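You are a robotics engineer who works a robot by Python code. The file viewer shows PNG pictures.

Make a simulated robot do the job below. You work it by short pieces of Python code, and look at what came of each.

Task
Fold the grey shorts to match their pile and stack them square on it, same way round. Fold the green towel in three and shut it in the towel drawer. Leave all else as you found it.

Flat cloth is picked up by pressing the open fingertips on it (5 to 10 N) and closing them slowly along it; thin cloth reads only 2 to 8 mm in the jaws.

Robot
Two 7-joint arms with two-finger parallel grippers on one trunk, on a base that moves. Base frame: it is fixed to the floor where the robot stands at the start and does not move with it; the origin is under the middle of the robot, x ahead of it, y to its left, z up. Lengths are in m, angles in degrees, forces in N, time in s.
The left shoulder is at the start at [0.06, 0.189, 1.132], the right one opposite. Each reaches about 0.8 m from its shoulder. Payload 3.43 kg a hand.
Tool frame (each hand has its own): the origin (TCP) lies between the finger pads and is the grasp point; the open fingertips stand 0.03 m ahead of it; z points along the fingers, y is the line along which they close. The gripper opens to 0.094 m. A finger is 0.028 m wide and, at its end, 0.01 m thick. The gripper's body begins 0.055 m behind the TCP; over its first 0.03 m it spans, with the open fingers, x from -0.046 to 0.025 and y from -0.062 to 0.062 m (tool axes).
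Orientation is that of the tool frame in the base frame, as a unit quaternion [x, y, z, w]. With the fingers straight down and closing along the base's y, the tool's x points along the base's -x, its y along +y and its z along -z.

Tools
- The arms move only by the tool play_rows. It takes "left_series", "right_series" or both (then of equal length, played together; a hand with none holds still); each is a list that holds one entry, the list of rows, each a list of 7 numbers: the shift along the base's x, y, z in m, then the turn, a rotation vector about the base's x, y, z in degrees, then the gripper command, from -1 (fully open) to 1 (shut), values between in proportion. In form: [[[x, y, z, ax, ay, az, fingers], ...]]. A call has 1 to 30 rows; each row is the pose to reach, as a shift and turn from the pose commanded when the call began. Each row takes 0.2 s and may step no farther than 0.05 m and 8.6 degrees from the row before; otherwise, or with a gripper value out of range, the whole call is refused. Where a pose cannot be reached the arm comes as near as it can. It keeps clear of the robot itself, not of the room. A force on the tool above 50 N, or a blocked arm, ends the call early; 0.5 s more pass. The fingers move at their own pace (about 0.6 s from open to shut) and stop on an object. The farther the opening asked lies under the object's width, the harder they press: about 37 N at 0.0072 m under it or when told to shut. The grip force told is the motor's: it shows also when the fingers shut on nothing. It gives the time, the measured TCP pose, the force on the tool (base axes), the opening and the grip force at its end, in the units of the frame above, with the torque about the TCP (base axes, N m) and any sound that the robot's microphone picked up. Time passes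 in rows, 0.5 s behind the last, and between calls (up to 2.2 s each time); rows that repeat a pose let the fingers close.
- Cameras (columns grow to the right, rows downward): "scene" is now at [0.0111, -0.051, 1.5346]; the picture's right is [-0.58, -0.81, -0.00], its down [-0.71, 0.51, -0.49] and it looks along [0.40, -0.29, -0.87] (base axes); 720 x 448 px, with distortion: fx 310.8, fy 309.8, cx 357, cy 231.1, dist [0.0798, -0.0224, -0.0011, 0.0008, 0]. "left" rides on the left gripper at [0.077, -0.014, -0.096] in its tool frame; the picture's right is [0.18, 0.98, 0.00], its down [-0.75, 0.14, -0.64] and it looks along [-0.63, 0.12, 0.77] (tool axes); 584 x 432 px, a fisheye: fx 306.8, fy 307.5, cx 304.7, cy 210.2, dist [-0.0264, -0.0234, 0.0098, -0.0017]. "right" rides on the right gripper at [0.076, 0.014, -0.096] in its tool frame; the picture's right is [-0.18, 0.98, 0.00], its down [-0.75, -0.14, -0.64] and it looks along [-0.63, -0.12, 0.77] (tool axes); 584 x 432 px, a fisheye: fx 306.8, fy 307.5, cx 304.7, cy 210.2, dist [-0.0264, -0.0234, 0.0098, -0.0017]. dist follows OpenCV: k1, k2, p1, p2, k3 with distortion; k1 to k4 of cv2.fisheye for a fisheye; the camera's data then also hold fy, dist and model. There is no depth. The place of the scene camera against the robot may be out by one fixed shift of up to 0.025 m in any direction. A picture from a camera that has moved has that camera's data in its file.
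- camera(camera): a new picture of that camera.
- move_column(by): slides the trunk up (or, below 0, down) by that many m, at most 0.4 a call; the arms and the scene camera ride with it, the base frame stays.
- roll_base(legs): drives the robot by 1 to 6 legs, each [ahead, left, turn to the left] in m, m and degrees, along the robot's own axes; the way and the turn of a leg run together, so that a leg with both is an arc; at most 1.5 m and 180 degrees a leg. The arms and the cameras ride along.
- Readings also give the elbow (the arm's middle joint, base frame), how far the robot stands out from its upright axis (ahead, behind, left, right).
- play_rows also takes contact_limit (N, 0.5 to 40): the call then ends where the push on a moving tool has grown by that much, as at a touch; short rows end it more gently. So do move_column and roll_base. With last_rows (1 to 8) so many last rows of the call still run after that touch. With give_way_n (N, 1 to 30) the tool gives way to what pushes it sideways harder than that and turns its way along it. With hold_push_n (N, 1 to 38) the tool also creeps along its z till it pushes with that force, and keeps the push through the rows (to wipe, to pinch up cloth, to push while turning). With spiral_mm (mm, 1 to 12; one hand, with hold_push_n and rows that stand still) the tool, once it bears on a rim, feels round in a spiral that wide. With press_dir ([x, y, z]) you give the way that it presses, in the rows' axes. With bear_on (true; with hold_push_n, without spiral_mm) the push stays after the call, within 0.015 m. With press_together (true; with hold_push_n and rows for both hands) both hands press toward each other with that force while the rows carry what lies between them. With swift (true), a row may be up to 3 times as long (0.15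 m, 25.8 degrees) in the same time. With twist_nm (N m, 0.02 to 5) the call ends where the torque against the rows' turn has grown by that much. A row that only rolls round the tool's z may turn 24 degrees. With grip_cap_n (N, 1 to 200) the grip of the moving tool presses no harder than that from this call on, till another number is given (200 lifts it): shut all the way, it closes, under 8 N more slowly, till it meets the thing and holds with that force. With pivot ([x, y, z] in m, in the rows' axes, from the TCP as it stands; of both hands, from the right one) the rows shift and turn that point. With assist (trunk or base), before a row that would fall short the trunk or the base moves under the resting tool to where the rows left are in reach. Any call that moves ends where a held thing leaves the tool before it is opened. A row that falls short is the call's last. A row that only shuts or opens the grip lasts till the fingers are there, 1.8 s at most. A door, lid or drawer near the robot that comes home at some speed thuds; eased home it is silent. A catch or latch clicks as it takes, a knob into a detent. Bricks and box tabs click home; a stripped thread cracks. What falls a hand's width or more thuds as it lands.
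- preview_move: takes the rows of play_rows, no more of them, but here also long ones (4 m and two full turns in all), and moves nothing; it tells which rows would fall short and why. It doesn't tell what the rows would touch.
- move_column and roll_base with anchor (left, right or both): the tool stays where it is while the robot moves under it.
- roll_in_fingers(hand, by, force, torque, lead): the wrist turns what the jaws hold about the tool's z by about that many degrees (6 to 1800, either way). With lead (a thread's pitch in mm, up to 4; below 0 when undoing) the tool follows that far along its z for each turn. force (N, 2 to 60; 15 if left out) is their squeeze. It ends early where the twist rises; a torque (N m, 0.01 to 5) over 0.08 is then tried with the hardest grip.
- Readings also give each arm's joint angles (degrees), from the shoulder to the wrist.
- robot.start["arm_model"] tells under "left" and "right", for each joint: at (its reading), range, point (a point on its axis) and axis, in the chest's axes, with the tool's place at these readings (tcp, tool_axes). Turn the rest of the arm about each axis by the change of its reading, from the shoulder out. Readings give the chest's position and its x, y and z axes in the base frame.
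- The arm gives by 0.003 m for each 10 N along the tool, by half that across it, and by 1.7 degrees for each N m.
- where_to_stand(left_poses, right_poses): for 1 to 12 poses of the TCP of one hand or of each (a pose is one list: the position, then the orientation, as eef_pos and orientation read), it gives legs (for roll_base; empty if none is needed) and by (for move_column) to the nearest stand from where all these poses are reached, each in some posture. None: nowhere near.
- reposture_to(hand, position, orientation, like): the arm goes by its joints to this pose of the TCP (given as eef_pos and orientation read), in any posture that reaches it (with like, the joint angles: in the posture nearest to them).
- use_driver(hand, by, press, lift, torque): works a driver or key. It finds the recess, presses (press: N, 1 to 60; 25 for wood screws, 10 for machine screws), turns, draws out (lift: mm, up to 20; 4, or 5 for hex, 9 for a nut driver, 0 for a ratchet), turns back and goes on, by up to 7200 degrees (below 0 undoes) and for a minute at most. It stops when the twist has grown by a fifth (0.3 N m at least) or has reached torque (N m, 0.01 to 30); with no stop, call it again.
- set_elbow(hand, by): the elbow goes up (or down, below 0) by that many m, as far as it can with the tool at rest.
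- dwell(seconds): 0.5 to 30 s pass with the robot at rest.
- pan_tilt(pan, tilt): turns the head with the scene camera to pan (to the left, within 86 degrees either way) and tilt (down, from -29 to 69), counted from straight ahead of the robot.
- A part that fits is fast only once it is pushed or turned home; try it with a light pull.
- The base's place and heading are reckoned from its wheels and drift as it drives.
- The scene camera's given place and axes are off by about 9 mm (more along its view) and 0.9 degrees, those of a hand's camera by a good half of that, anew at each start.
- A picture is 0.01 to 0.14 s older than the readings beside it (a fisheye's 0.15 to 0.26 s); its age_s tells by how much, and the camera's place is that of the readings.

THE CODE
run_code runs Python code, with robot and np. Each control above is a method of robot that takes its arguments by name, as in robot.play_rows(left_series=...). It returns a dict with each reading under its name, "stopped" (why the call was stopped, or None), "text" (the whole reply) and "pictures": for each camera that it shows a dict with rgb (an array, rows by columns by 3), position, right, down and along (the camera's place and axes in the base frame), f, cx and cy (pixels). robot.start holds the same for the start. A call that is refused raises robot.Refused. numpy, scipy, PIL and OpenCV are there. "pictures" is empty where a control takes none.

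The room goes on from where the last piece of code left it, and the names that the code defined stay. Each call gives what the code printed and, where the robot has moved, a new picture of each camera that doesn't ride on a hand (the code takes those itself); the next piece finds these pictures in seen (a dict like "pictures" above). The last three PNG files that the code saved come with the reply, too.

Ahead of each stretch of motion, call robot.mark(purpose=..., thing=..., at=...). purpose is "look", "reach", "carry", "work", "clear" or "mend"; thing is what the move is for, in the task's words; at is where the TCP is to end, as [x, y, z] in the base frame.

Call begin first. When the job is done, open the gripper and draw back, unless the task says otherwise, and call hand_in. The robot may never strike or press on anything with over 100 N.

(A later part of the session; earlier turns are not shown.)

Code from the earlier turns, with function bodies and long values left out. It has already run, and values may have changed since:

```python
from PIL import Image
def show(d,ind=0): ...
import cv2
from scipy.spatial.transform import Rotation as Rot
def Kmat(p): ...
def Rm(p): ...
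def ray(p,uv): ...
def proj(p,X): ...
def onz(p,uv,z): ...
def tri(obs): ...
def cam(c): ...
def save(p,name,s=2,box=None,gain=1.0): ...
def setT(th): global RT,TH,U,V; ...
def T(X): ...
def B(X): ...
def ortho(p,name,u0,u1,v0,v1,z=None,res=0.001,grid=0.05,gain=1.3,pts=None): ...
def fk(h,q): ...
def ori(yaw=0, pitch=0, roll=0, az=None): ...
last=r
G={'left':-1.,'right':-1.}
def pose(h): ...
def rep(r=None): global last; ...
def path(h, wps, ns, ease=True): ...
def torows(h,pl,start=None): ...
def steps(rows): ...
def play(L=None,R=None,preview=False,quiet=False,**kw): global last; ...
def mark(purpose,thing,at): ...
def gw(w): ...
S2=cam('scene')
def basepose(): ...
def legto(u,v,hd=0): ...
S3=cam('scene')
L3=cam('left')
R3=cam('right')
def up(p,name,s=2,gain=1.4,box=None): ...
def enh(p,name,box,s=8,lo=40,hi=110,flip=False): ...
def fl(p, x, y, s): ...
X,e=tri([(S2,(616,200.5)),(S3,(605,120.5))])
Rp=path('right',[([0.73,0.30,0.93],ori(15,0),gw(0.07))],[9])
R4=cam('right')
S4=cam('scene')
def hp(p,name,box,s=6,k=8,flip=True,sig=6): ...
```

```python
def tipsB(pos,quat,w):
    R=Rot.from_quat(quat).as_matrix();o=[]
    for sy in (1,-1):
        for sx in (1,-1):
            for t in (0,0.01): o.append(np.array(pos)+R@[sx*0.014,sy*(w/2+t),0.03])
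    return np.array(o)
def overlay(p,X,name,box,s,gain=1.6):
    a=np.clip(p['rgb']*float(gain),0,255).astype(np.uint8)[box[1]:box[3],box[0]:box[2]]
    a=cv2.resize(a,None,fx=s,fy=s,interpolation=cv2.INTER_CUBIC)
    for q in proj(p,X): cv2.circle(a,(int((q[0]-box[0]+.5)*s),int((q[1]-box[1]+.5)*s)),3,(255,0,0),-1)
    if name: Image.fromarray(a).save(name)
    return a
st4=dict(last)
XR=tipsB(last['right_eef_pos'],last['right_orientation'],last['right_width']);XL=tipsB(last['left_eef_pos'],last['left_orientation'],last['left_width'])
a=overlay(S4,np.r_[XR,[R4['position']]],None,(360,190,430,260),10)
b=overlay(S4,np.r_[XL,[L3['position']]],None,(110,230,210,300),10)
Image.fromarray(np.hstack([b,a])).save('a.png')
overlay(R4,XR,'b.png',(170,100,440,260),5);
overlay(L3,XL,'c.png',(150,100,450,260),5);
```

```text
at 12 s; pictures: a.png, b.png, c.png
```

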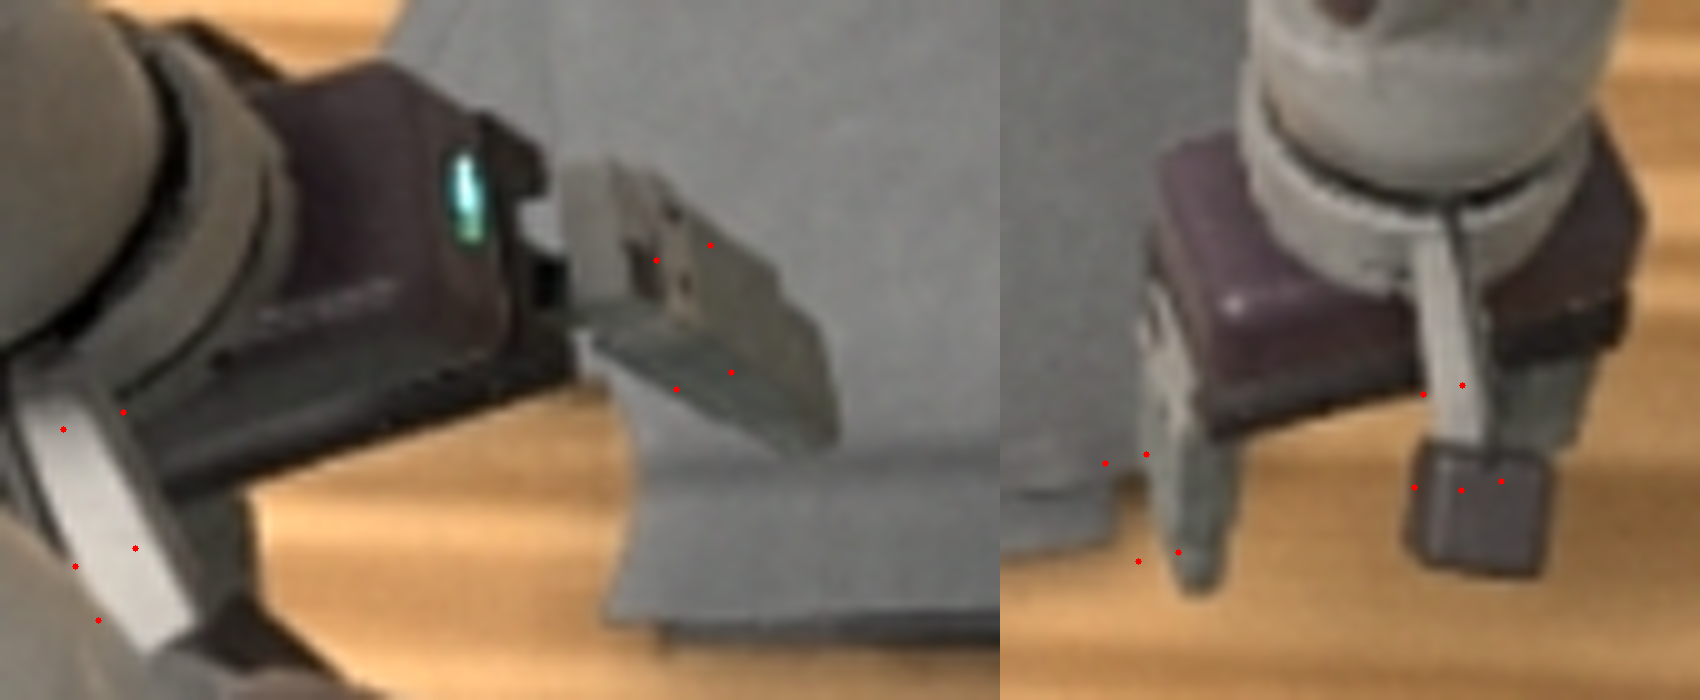

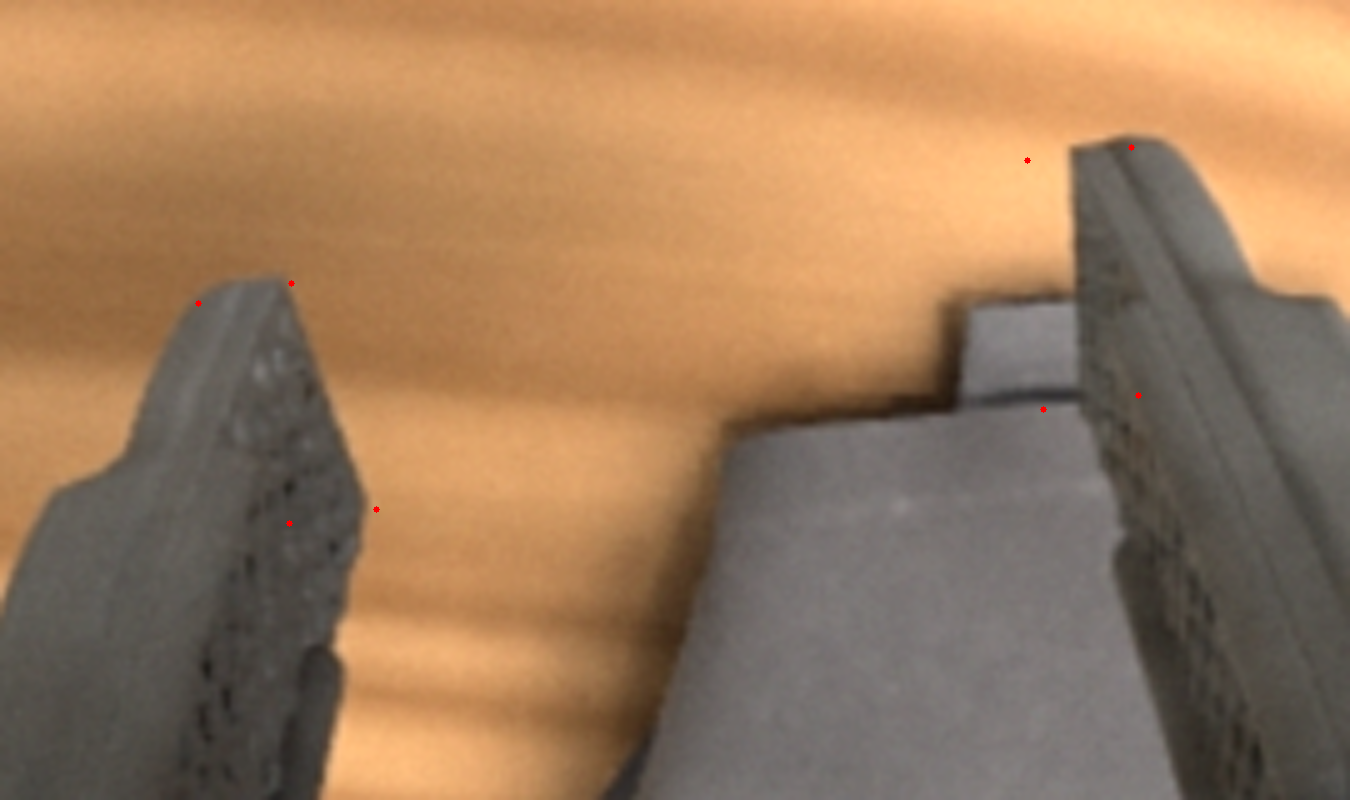

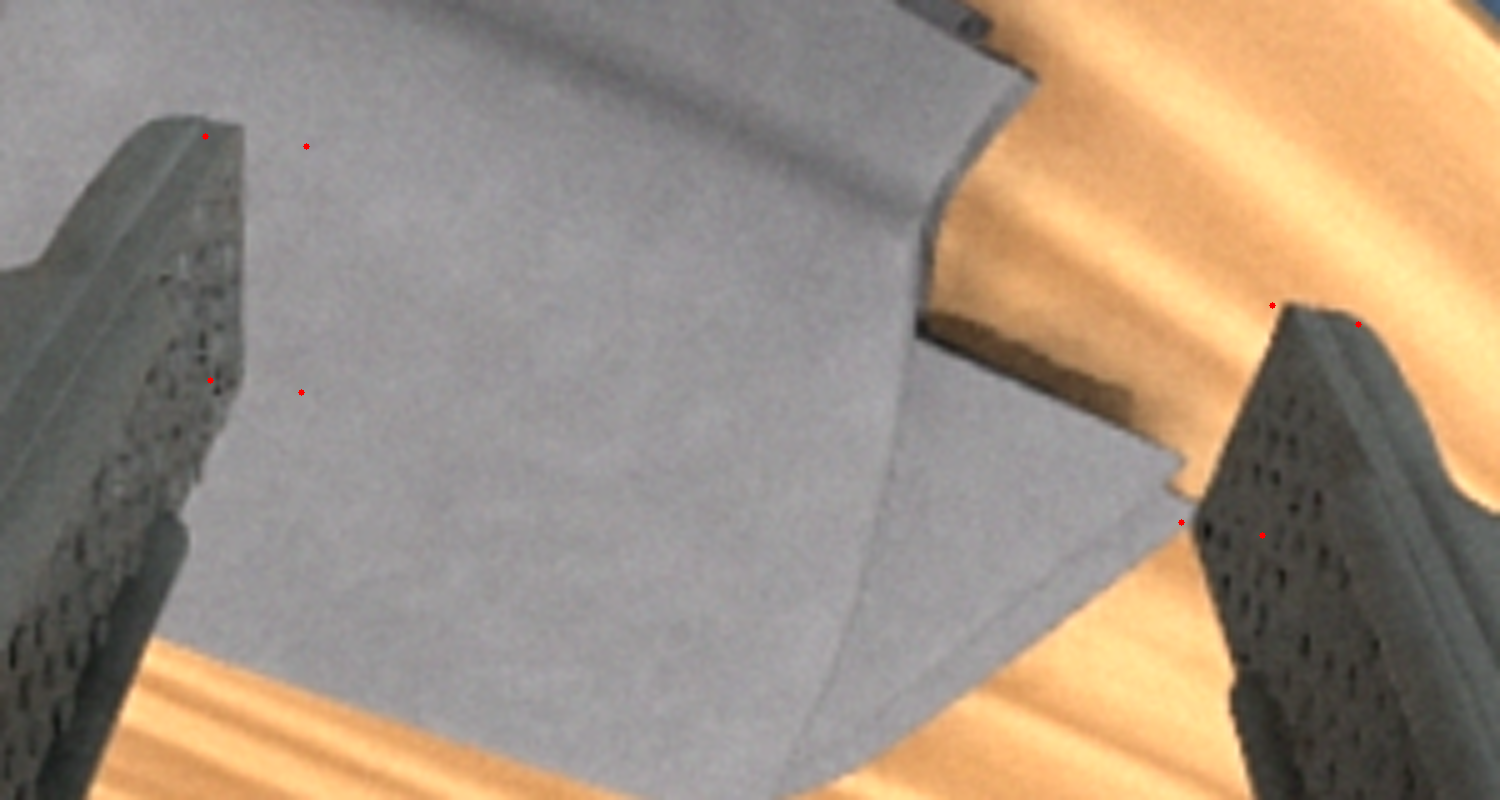

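```python
from scipy.optimize import least_squares
def px(x,y,s,x0=0,y0=0): return (x0+(x+.5)/s-.5,y0+(y+.5)/s-.5)
RAW={'S3':('scene',S3),'R3':('right',R3),'R4':('right',R4),'L3':('left',L3),'S4':('scene',S4)}
def corr(p,x):
    R=Rm(p);q=dict(p);q['position']=np.array(p['position'])+x[:3]@R
    R2=Rot.from_rotvec(x[3:6]).as_matrix().T@R
    q['right'],q['down'],q['along']=R2;return q
f3=lambda x,y:fl(R3,x,y,2);f4=lambda x,y:fl(R4,x,y,2.3);s3=lambda x,y:px(x,y,2);l3=lambda x,y:fl(L3,x,y,2.2)
# name: (height over table or None, observations)
PT={'NL':(0.002,[('R3',f3(495,835)),('S3',s3(1021,618))]),
's1L':(0.002,[('R3',f3(430,741)),('S3',s3(1004,574))]),
's2L':(0.002,[('R3',f3(376,588)),('S3',s3(990,504)),('R4',f4(1256,696))]),
's3L':(0.002,[('R3',f3(338,478)),('S3',s3(974,442)),('R4',f4(1200,519))]),
's4L':(0.002,[('R3',f3(316,402)),('S3',s3(961,386)),('R4',f4(1136,390))]),
's5L':(0.002,[('S3',s3(943,339)),('R4',f4(1080,297))]),
's3R':(0.002,[('R3',f3(695,351)),('S3',s3(1200,441))]),
's4R':(0.002,[('R3',f3(622,304)),('S3',s3(1169,384))]),
'hA':(None,[('R4',f4(618,566)),('S3',px(935,700,10,290,165))]),
'hB':(None,[('R4',f4(511,623)),('S3',px(812,785,10,290,165))]),
'hC':(None,[('R4',f4(228,508)),('S3',px(305,667,10,290,165)),('L3',l3(1172,703))]),
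'pFR':(None,[('R4',f4(78,362)),('S3',px(970,107,8,140,190))]),
'pWL':(None,[('L3',l3(500,696)),('S3',px(245,812,8,140,190))]),
'pWR':(None,[('L3',l3(919,884)),('S3',px(888,800,8,140,190))]),
'pFL':(None,[('L3',l3(623,367)),('S3',px(203,130,8,140,190))]),
}
def tp(st,h,loc): return np.array(st[h+'_eef_pos'])+Rot.from_quat(st[h+'_orientation']).apply(loc)
def fingers(C,n):
    dw,dz,dx=n;o=[]
    for sy,sx,uv in [(-1,1,(226.1,155.1)),(-1,-1,(242.5,199.5)),(1,1,(383.7,129.1)),(1,-1,(386.1,181.5))]:
        o+=list(proj(C['R4'],tp(st4,'right',[sx*(0.014+dx),sy*(0.035+dw),0.03+dz]))[0]-uv)
    for sy,sx,uv in [(-1,1,(198.3,124.7)),(-1,-1,(198.3,174.5)),(1,1,(406.7,160.1)),(1,-1,(388.3,203.5))]:
        o+=list(proj(C['L3'],tp(st4,'left',[sx*(0.014+dx),sy*(0.047+dw),0.03+dz]))[0]-uv)
    o+=list((proj(C['S4'],tp(st4,'right',[0.014,0.035+dw+0.004,0.03+dz]))[0]-(379.3,248.3))/1.5)
    o+=list((proj(C['S4'],tp(st4,'left',[0.014,-0.047-dw-0.004,0.03+dz]))[0]-(191,274.3))/1.5)
    return o
names=list(PT)
def unpack(x):
    cal={'scene':x[0:6],'left':x[6:12],'right':x[12:18]}
    return cal,{k:corr(p,cal[c]) for k,(c,p) in RAW.items()},x[18],x[19:22],x[22:].reshape(-1,3)
def res(x):
    cal,C,zt,n,X=unpack(x);o=[]
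    for i,k in enumerate(names):
        h,obs=PT[k]
        for v,uv in obs: o+=list((proj(C[v],X[i])[0]-uv)/(0.7 if v[0]=='S' else 1.5))
        if h is not None: o.append((X[i,2]-zt-h)/0.0015)
    o+=fingers(C,n)
    o+=list(cal['scene']/([0.016]*3+[0.01]*3))
    for c in('left','right'): o+=list(cal[c]/([0.004]*3+[0.006]*3))
    o+=list(n/0.0015)
    return np.array(o)
X0=np.array([onz(RAW[PT[k][1][0][0]][1],[PT[k][1][0][1]],0.79)[0] for k in names])
sol=least_squares(res,np.r_[np.zeros(18),0.79,np.zeros(3),X0.ravel()],x_scale=0.01,loss='soft_l1')
CAL,C,zt,n,X=unpack(sol.x)
print(CAL,zt,n,np.abs(sol.fun).max(),np.sqrt((sol.fun**2).mean()))
for k,q in zip(names,X): print(k,T(q))
```

```text
{'scene': array([-0.0097, -0.0032, -0.0222,  0.011 , -0.0002,  0.0218]), 'left': array([ 0.0026,  0.0006,  0.0065,  0.0011, -0.0022, -0.0036]), 'right': array([-0.0015,  0.0009,  0.0039,  0.0026,  0.0006, -0.0035])} 0.8026075649630701 [ 0.0016 -0.0004 -0.0004] 2.292497415980705 0.5259440372744619
NL [0.589  0.0195 0.8045]
s1L [0.6458 0.0249 0.8047]
s2L [0.7466 0.0167 0.8046]
s3L [0.85   0.0129 0.8046]
s4L [0.9535 0.0088 0.8041]
s5L [1.0508 0.0151 0.8048]
s3R [ 0.8437 -0.2924  0.8047]
s4R [ 0.9472 -0.2905  0.8047]
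hA [0.8116 0.3131 0.7994]
hB [0.7818 0.3497 0.8017]
hC [0.8227 0.4955 0.8047]
pFR [0.9079 0.6691 0.8321]
pWL [0.6472 0.8582 0.8099]
pWR [0.6424 0.6547 0.8273]
pFL [0.903  0.9419 0.8292]
at 12 s; pictures: none, as the robot has not moved
```

```python
ZT=0.801
def cam(c):
    p=robot.camera(camera=c)['pictures'][c];q=corr(p,CAL[c]);q['raw']=p;return q
ortho(C['S3'],'a.png',0.5,1.32,-0.5,1.22,res=0.0012,grid=0.1)
ortho(C['L3'],'b.png',0.55,1.0,0.58,1.03,z=0.828,res=0.0005)
ortho(C['R4'],'c.png',0.7,1.0,0.2,0.55,z=0.803,res=0.0004,gain=1.5);
```

```text
at 12 s; pictures: a.png, b.png, c.png
```

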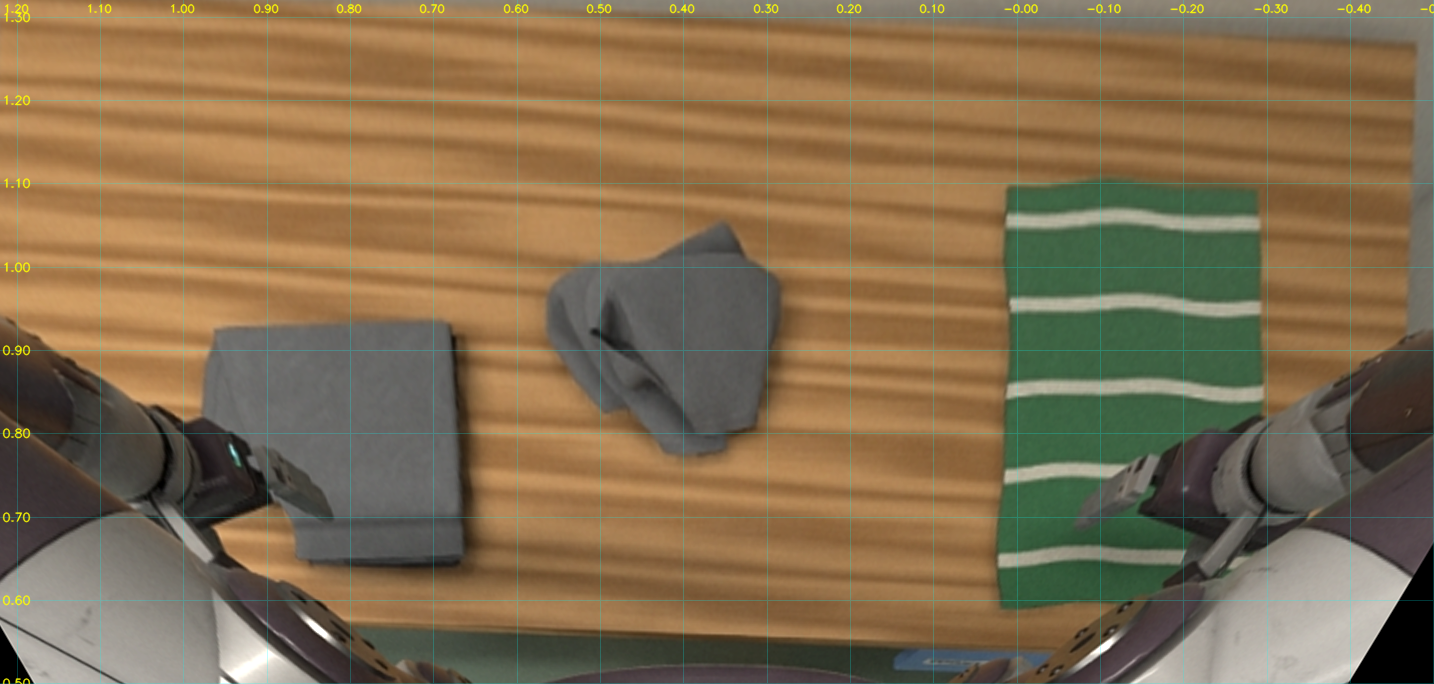

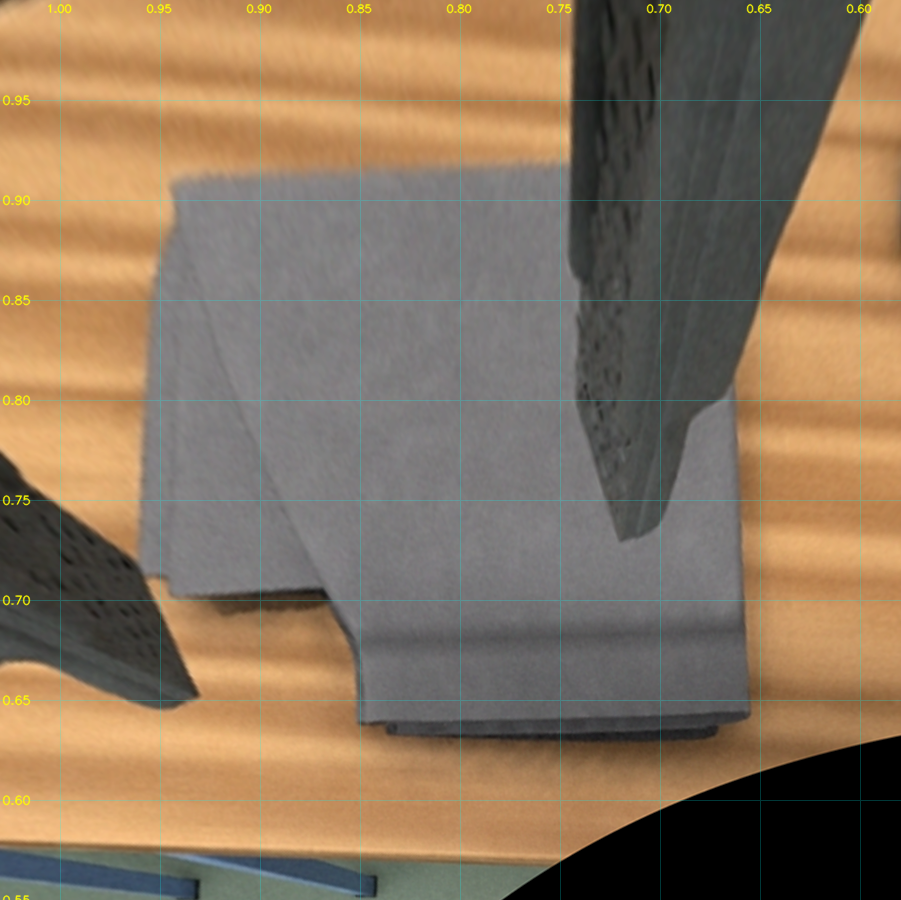

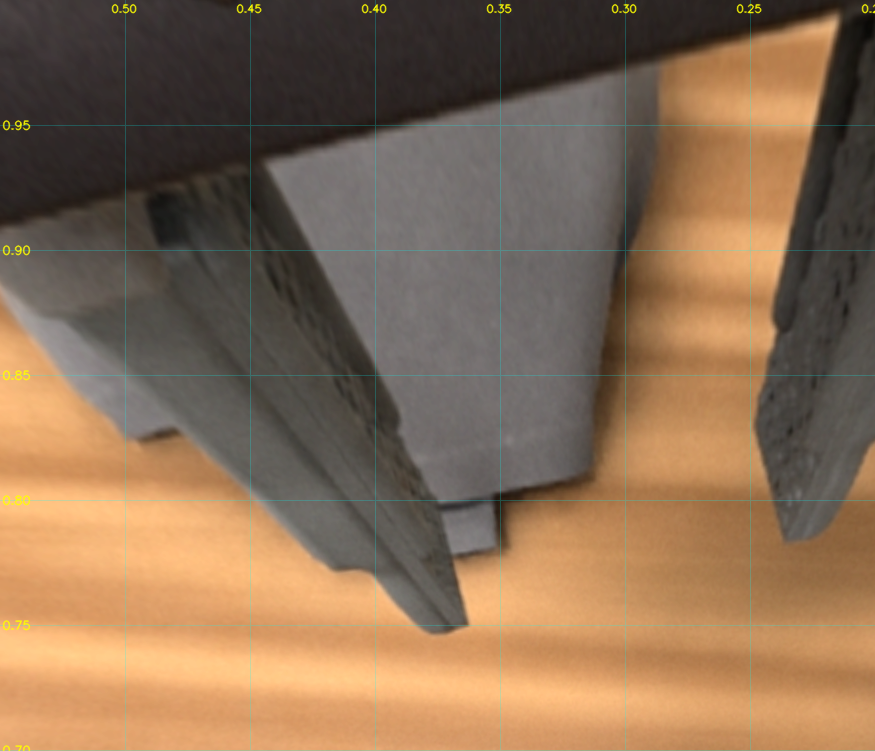

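```python
Lp=path('left',[([0.83,0.555,0.93],ori(-65,0),gw(0.065))],[11])
Rp=path('right',[([0.82,0.285,0.90],ori(95,0),gw(0.065))],[11])
play(Lp,Rp,preview=True)
mark('reach','grey shorts',[0.82,0.285,0.90])
play(Lp,Rp)
L5=cam('left');R5=cam('right')
up(L5,'l.png',2.2,1.5);up(R5,'r.png',2.2,1.5)
```

```text
steps [(np.float64(0.0295), np.float64(7.81)), (np.float64(0.0086), np.float64(7.3))] 11 every row is in reach
t 15.8 stopped: None | base [0.4208, 0.2538, -18.2] chest z 1.1316
  left [0.8296 0.5548 0.9297] z [ 0.  0. -1.] y [0.91 0.42 0.  ] F [-0.1  0.2  0.3] w 0.0649 gf 0.0 q [-1.6, 37.0, 18.8, 83.6, 0.0, 40.2, -63.9]
  right [0.8188 0.2855 0.9001] z [ 0. -0. -1.] y [-1.   -0.09 -0.  ] F [-0.3 -0.2 -0.2] w 0.0639 gf 0.0 q [-12.5, 39.1, 22.3, 81.3, -0.2, 37.1, -82.4]
  >> left joints allow a turn about the tool's z of: [100.0, -230.0]
  >> right joints allow a turn about the tool's z of: [250.0, -90.0]
at 16 s; pictures: scene, l.png, r.png
```

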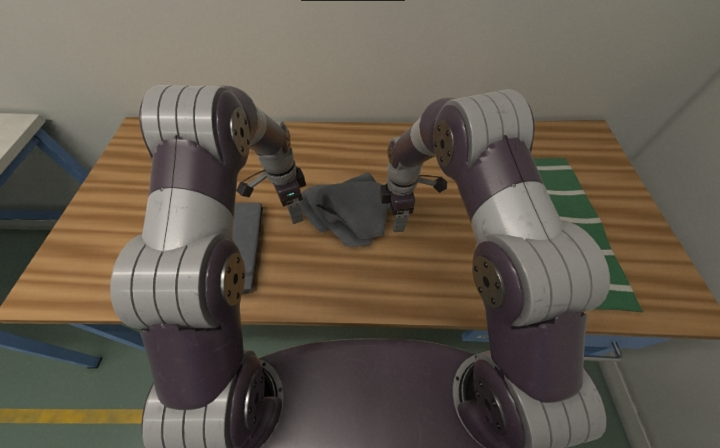

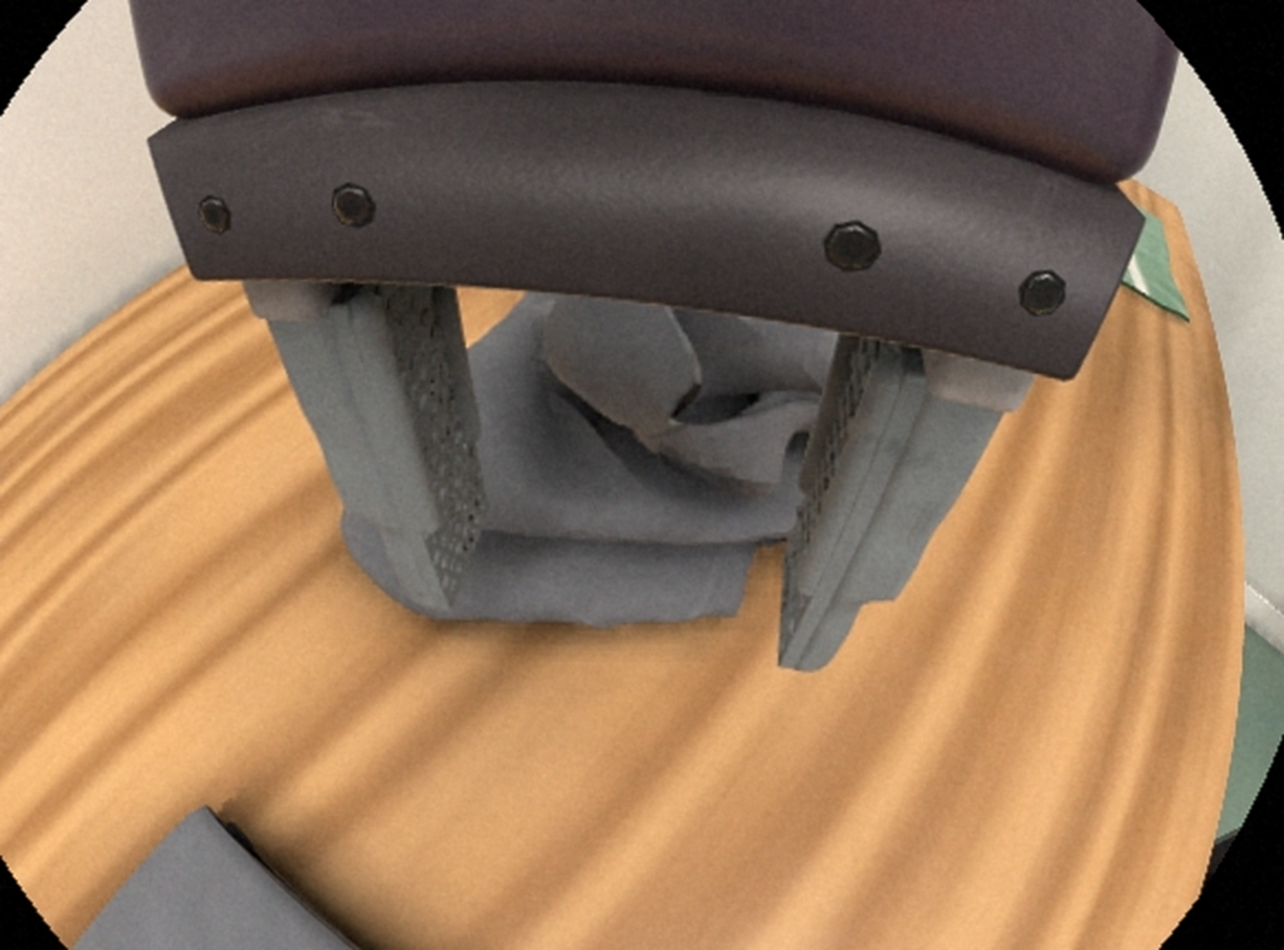

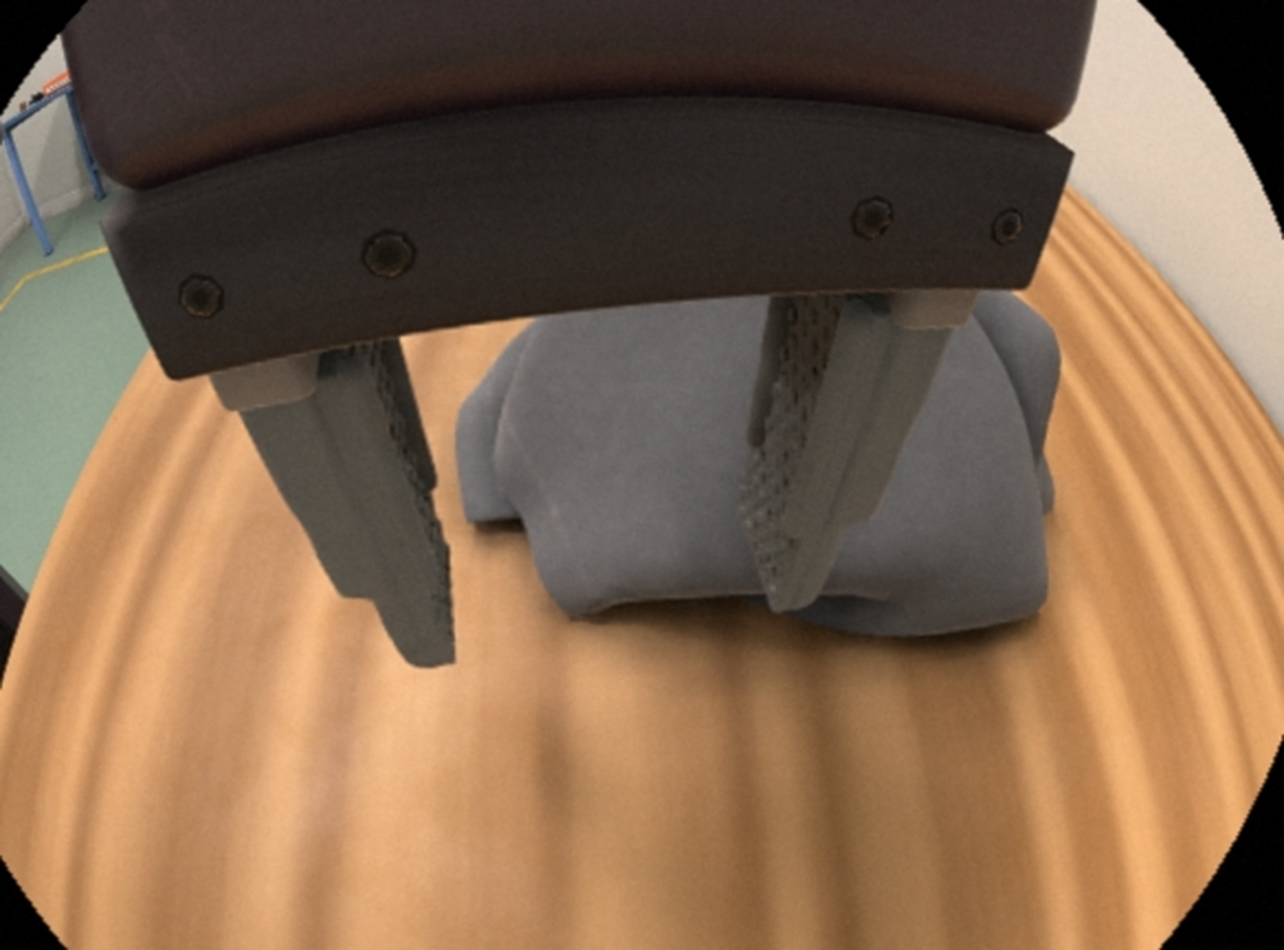

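```python
def enf(p,name,box,s=5,lo=30,hi=130):
    a=p['rgb'][::-1,::-1][box[1]:box[3],box[0]:box[2]].astype(float)
    save(np.ascontiguousarray(np.clip((a-lo)/(hi-lo)*255,0,255).astype(np.uint8)),name,s)
enf(L5,'a.png',(140,120,400,310),5,20,115)
enf(R5,'b.png',(190,120,490,310),4.5,20,115)
ortho(L5,'c.png',0.74,1.02,0.36,0.64,z=0.806,res=0.0003,gain=1.8)
print('C',T(tri([(L5,fl(L5,738,615,2.2)),(C['S3'],px(305,667,10,290,165)),(C['R4'],f4(228,508))])[0]))
print('A',T(tri([(R5,fl(R5,577,617,2.2)),(C['R4'],f4(618,566))])[0]))
print('B',T(tri([(R5,fl(R5,468,520,2.2)),(C['R4'],f4(511,623))])[0]))
print('crotch?',T(tri([(L5,fl(L5,665,425,2.2)),(C['S3'],px(268,402,10,290,165))])[0]))
```

```text
C [0.8201 0.4935 0.8085]
A [0.8103 0.3139 0.803 ]
B [0.7759 0.3477 0.8135]
crotch? [0.8553 0.4969 0.8869]
at 16 s; pictures: a.png, b.png, c.png
```

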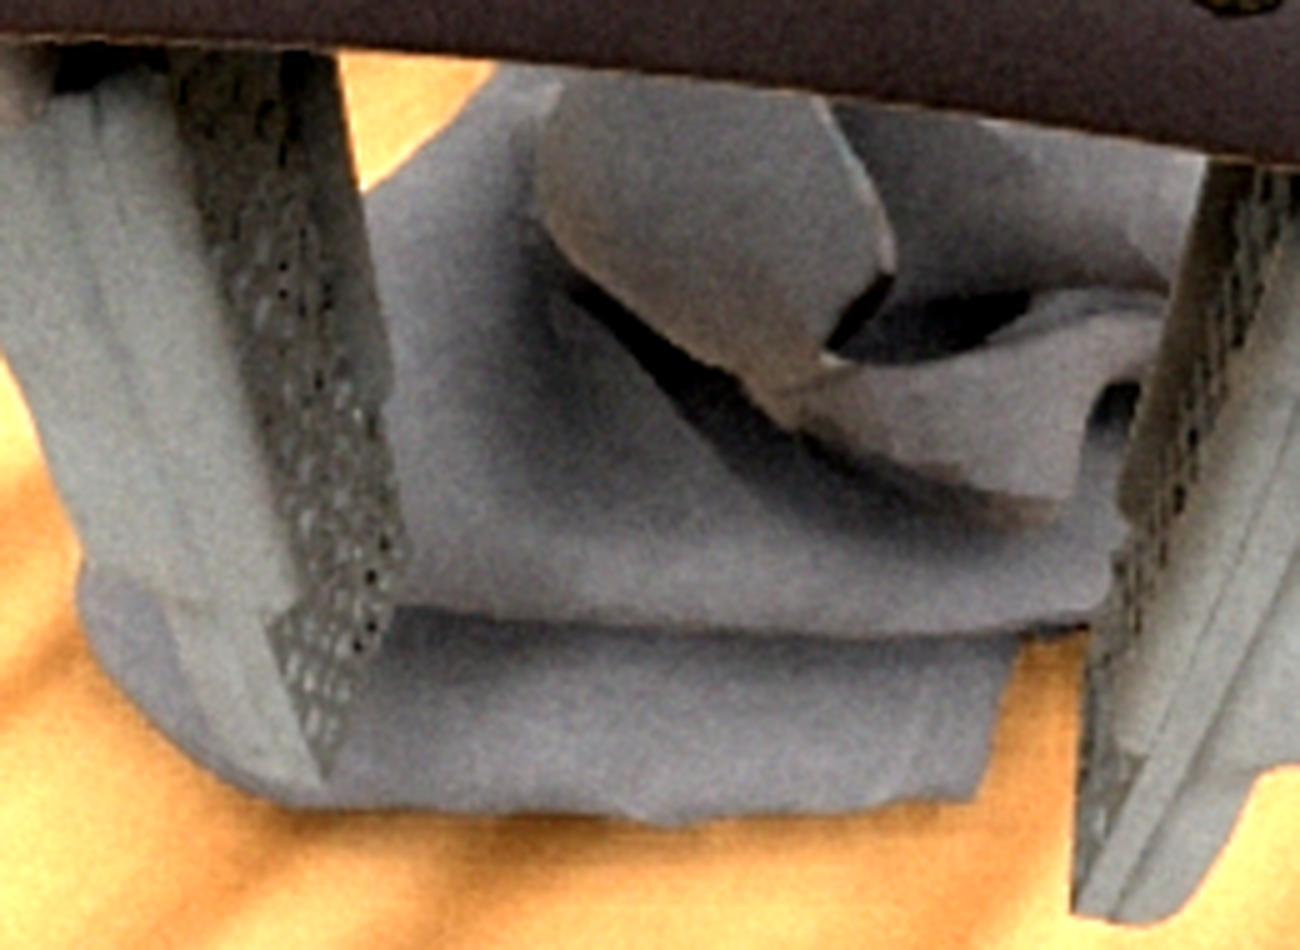

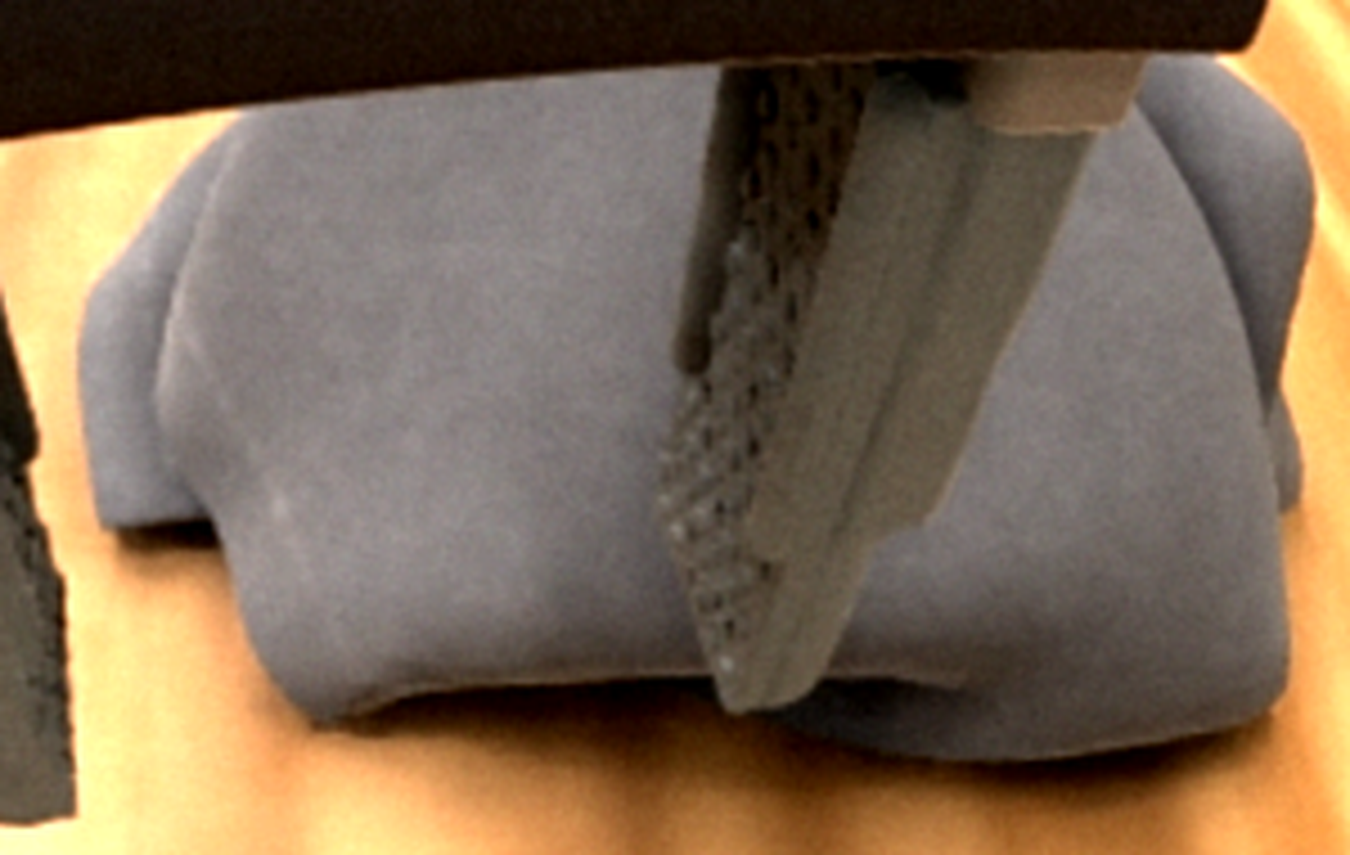

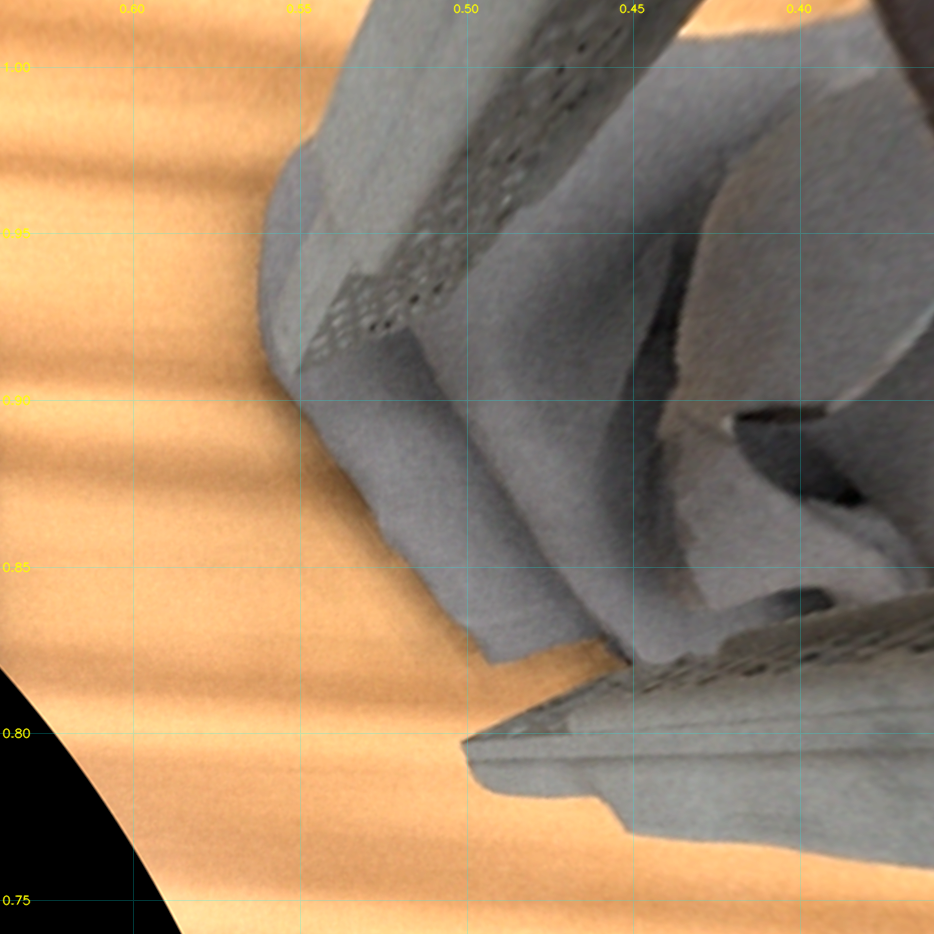

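```python
def still(h,gs):
    p,R=pose(h); return [(p,R,g) for g in gs]
mark('reach','grey shorts',[0.821,0.326,0.832])
play(R=path('right',[([0.821,0.320,0.868],ori(98),gw(0.056)),([0.821,0.326,0.839],None)],[2,2]))
g0=G['right']
mark('work','grey shorts',[0.821,0.326,0.831])
r=play(R=still('right',[g0]*4+list(np.linspace(g0,1,8)[1:])+[1]),hold_push_n=7)
R6=cam('right');up(R6,'r.png',2,1.5)
L6=cam('left');up(L6,'l.png',2,1.5)
```

```text
t 17.1 stopped: None | base [0.4208, 0.2538, -18.2] chest z 1.1316
  left [0.8289 0.5547 0.9299] z [ 0.  0. -1.] y [0.91 0.42 0.  ] F [-0.1  0.1  0.1] w 0.0649 gf 0.0 q [-1.6, 37.1, 18.8, 83.5, 0.0, 40.2, -63.9]
  right [0.8208 0.326  0.841 ] z [ 0.01  0.   -1.  ] y [-0.99 -0.14 -0.01] F [ 0.1 -1.1  5.2] w 0.0559 gf 0.0 q [-17.2, 48.8, 23.0, 74.6, 0.1, 33.1, -80.5]
  >> right joints allow a turn about the tool's z of: [250.0, -90.0]
t 20.0 stopped: None | base [0.4208, 0.2538, -18.2] chest z 1.1315
  left [0.8291 0.5549 0.9298] z [ 0.  0. -1.] y [0.91 0.42 0.  ] F [0.  0.  0.1] w 0.0649 gf 0.0 q [-1.6, 37.1, 18.8, 83.5, 0.0, 40.3, -63.9]
  right [0.8217 0.3268 0.8382] z [ 0.  0. -1.] y [-0.99 -0.13 -0.01] F [0.3 0.2 7.4] w 0.0088 gf 26.8 q [-17.2, 49.4, 22.9, 74.1, 0.2, 33.2, -80.4]
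  >> right joints allow a turn about the tool's z of: [250.0, -90.0]
at 20 s; pictures: scene, r.png, l.png
```

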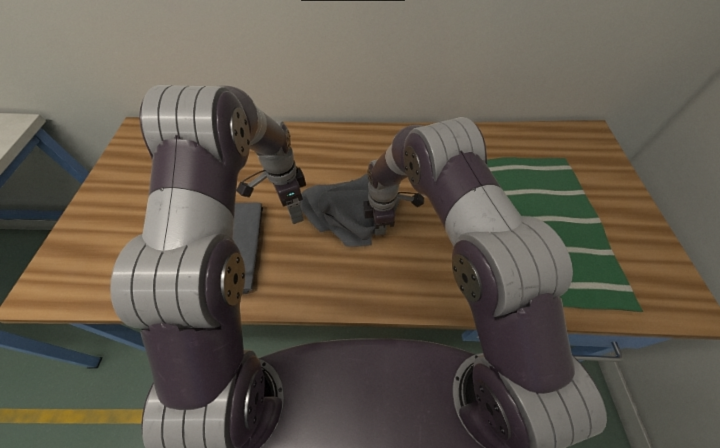

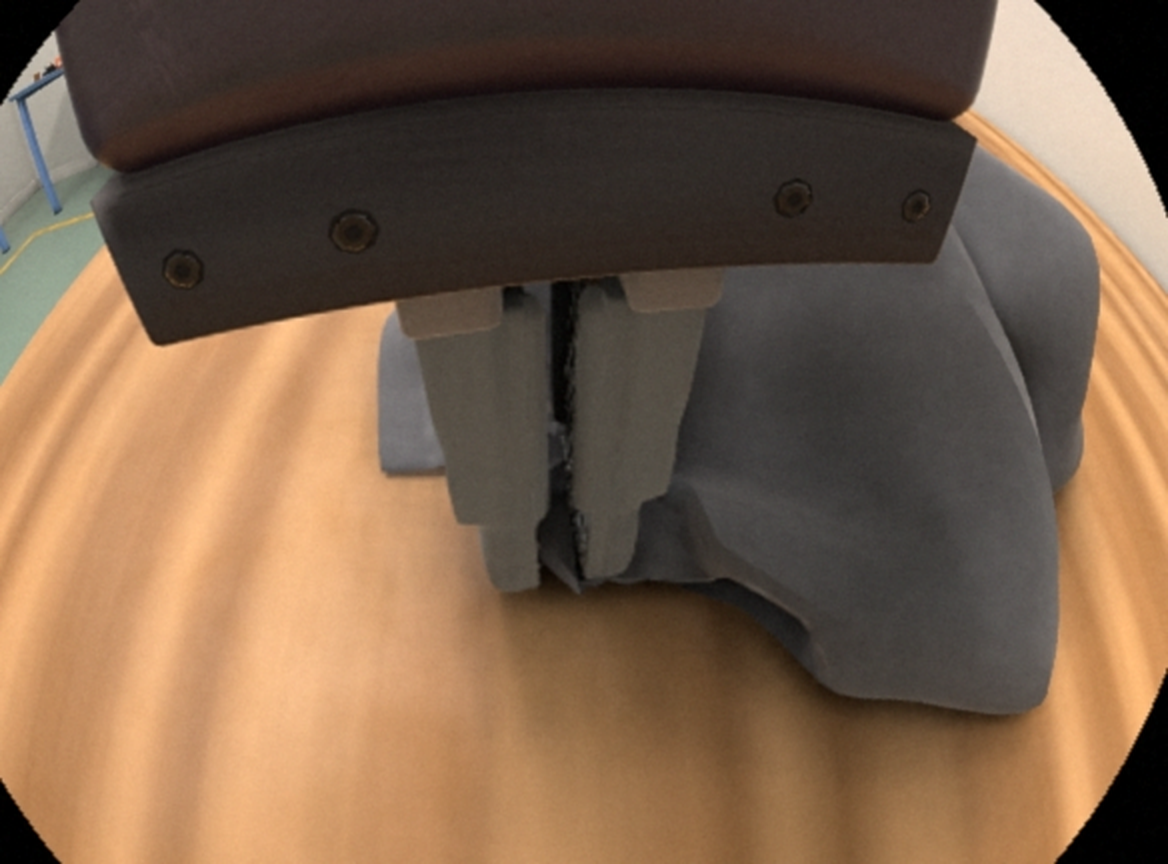

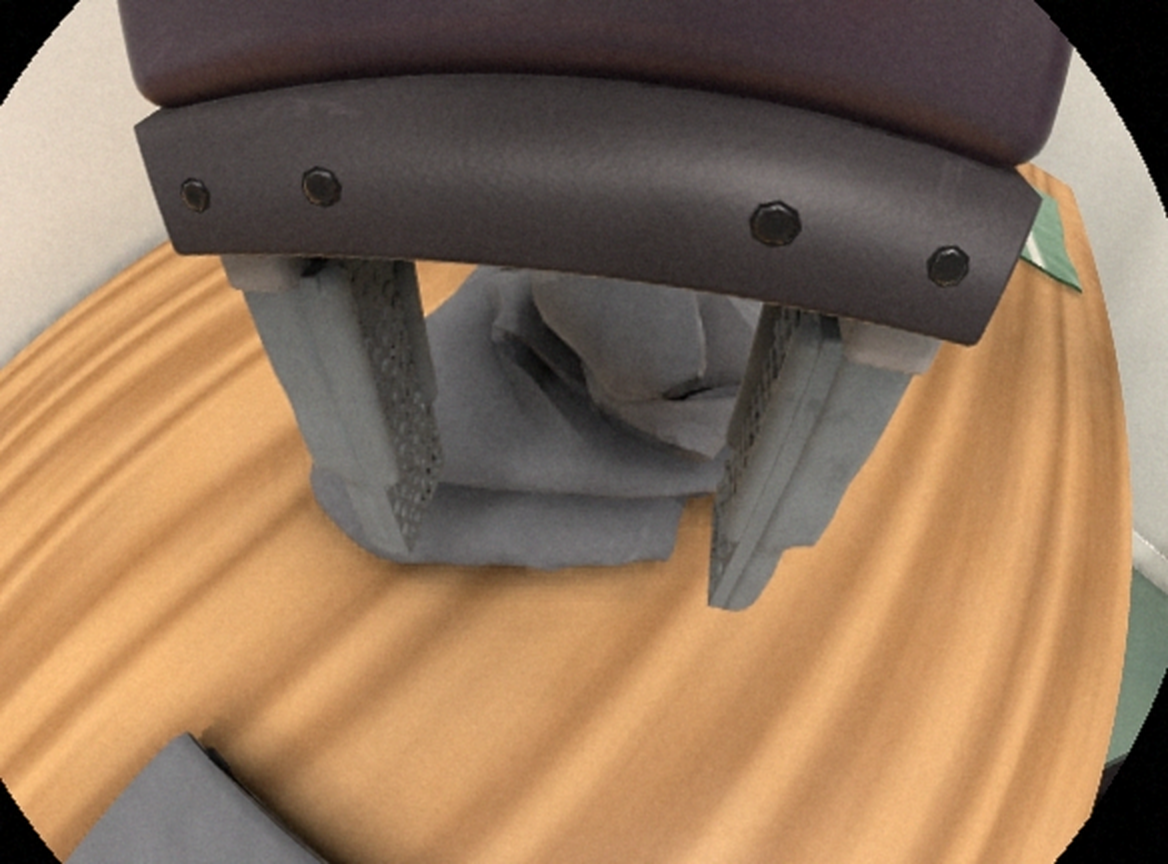

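```python
mark('work','grey shorts',[0.80,0.17,0.95])
play(R=path('right',[([0.82,0.30,0.89],None),([0.80,0.17,0.96],None)],[3,6]))
def look(box=(200,110,520,330),s=4,hands=True,gain=1.6):
    global S,Lc,Rc
    S=cam('scene');Lc=cam('left');Rc=cam('right')
    save(S,'s.png',s,box,gain)
    if hands: up(Lc,'l.png',2,1.5);up(Rc,'r.png',2,1.5)
look()
```

```text
t 22.4 stopped: None | base [0.4208, 0.2538, -18.2] chest z 1.1316
  left [0.8295 0.5546 0.9297] z [ 0.  0. -1.] y [0.91 0.42 0.  ] F [0.  0.2 0.3] w 0.0649 gf 0.1 q [-1.6, 37.1, 18.8, 83.5, 0.0, 40.3, -63.9]
  right [0.799  0.1687 0.9579] z [ 0.  0. -1.] y [-0.99 -0.14 -0.  ] F [ 0.   0.2 -0.4] w 0.0083 gf 24.9 q [2.9, 27.1, 22.8, 89.9, 0.3, 39.9, -100.6]
  >> right joints allow a turn about the tool's z of: [270.0, -70.0]
at 23 s; pictures: scene, s.png, l.png, r.png
```

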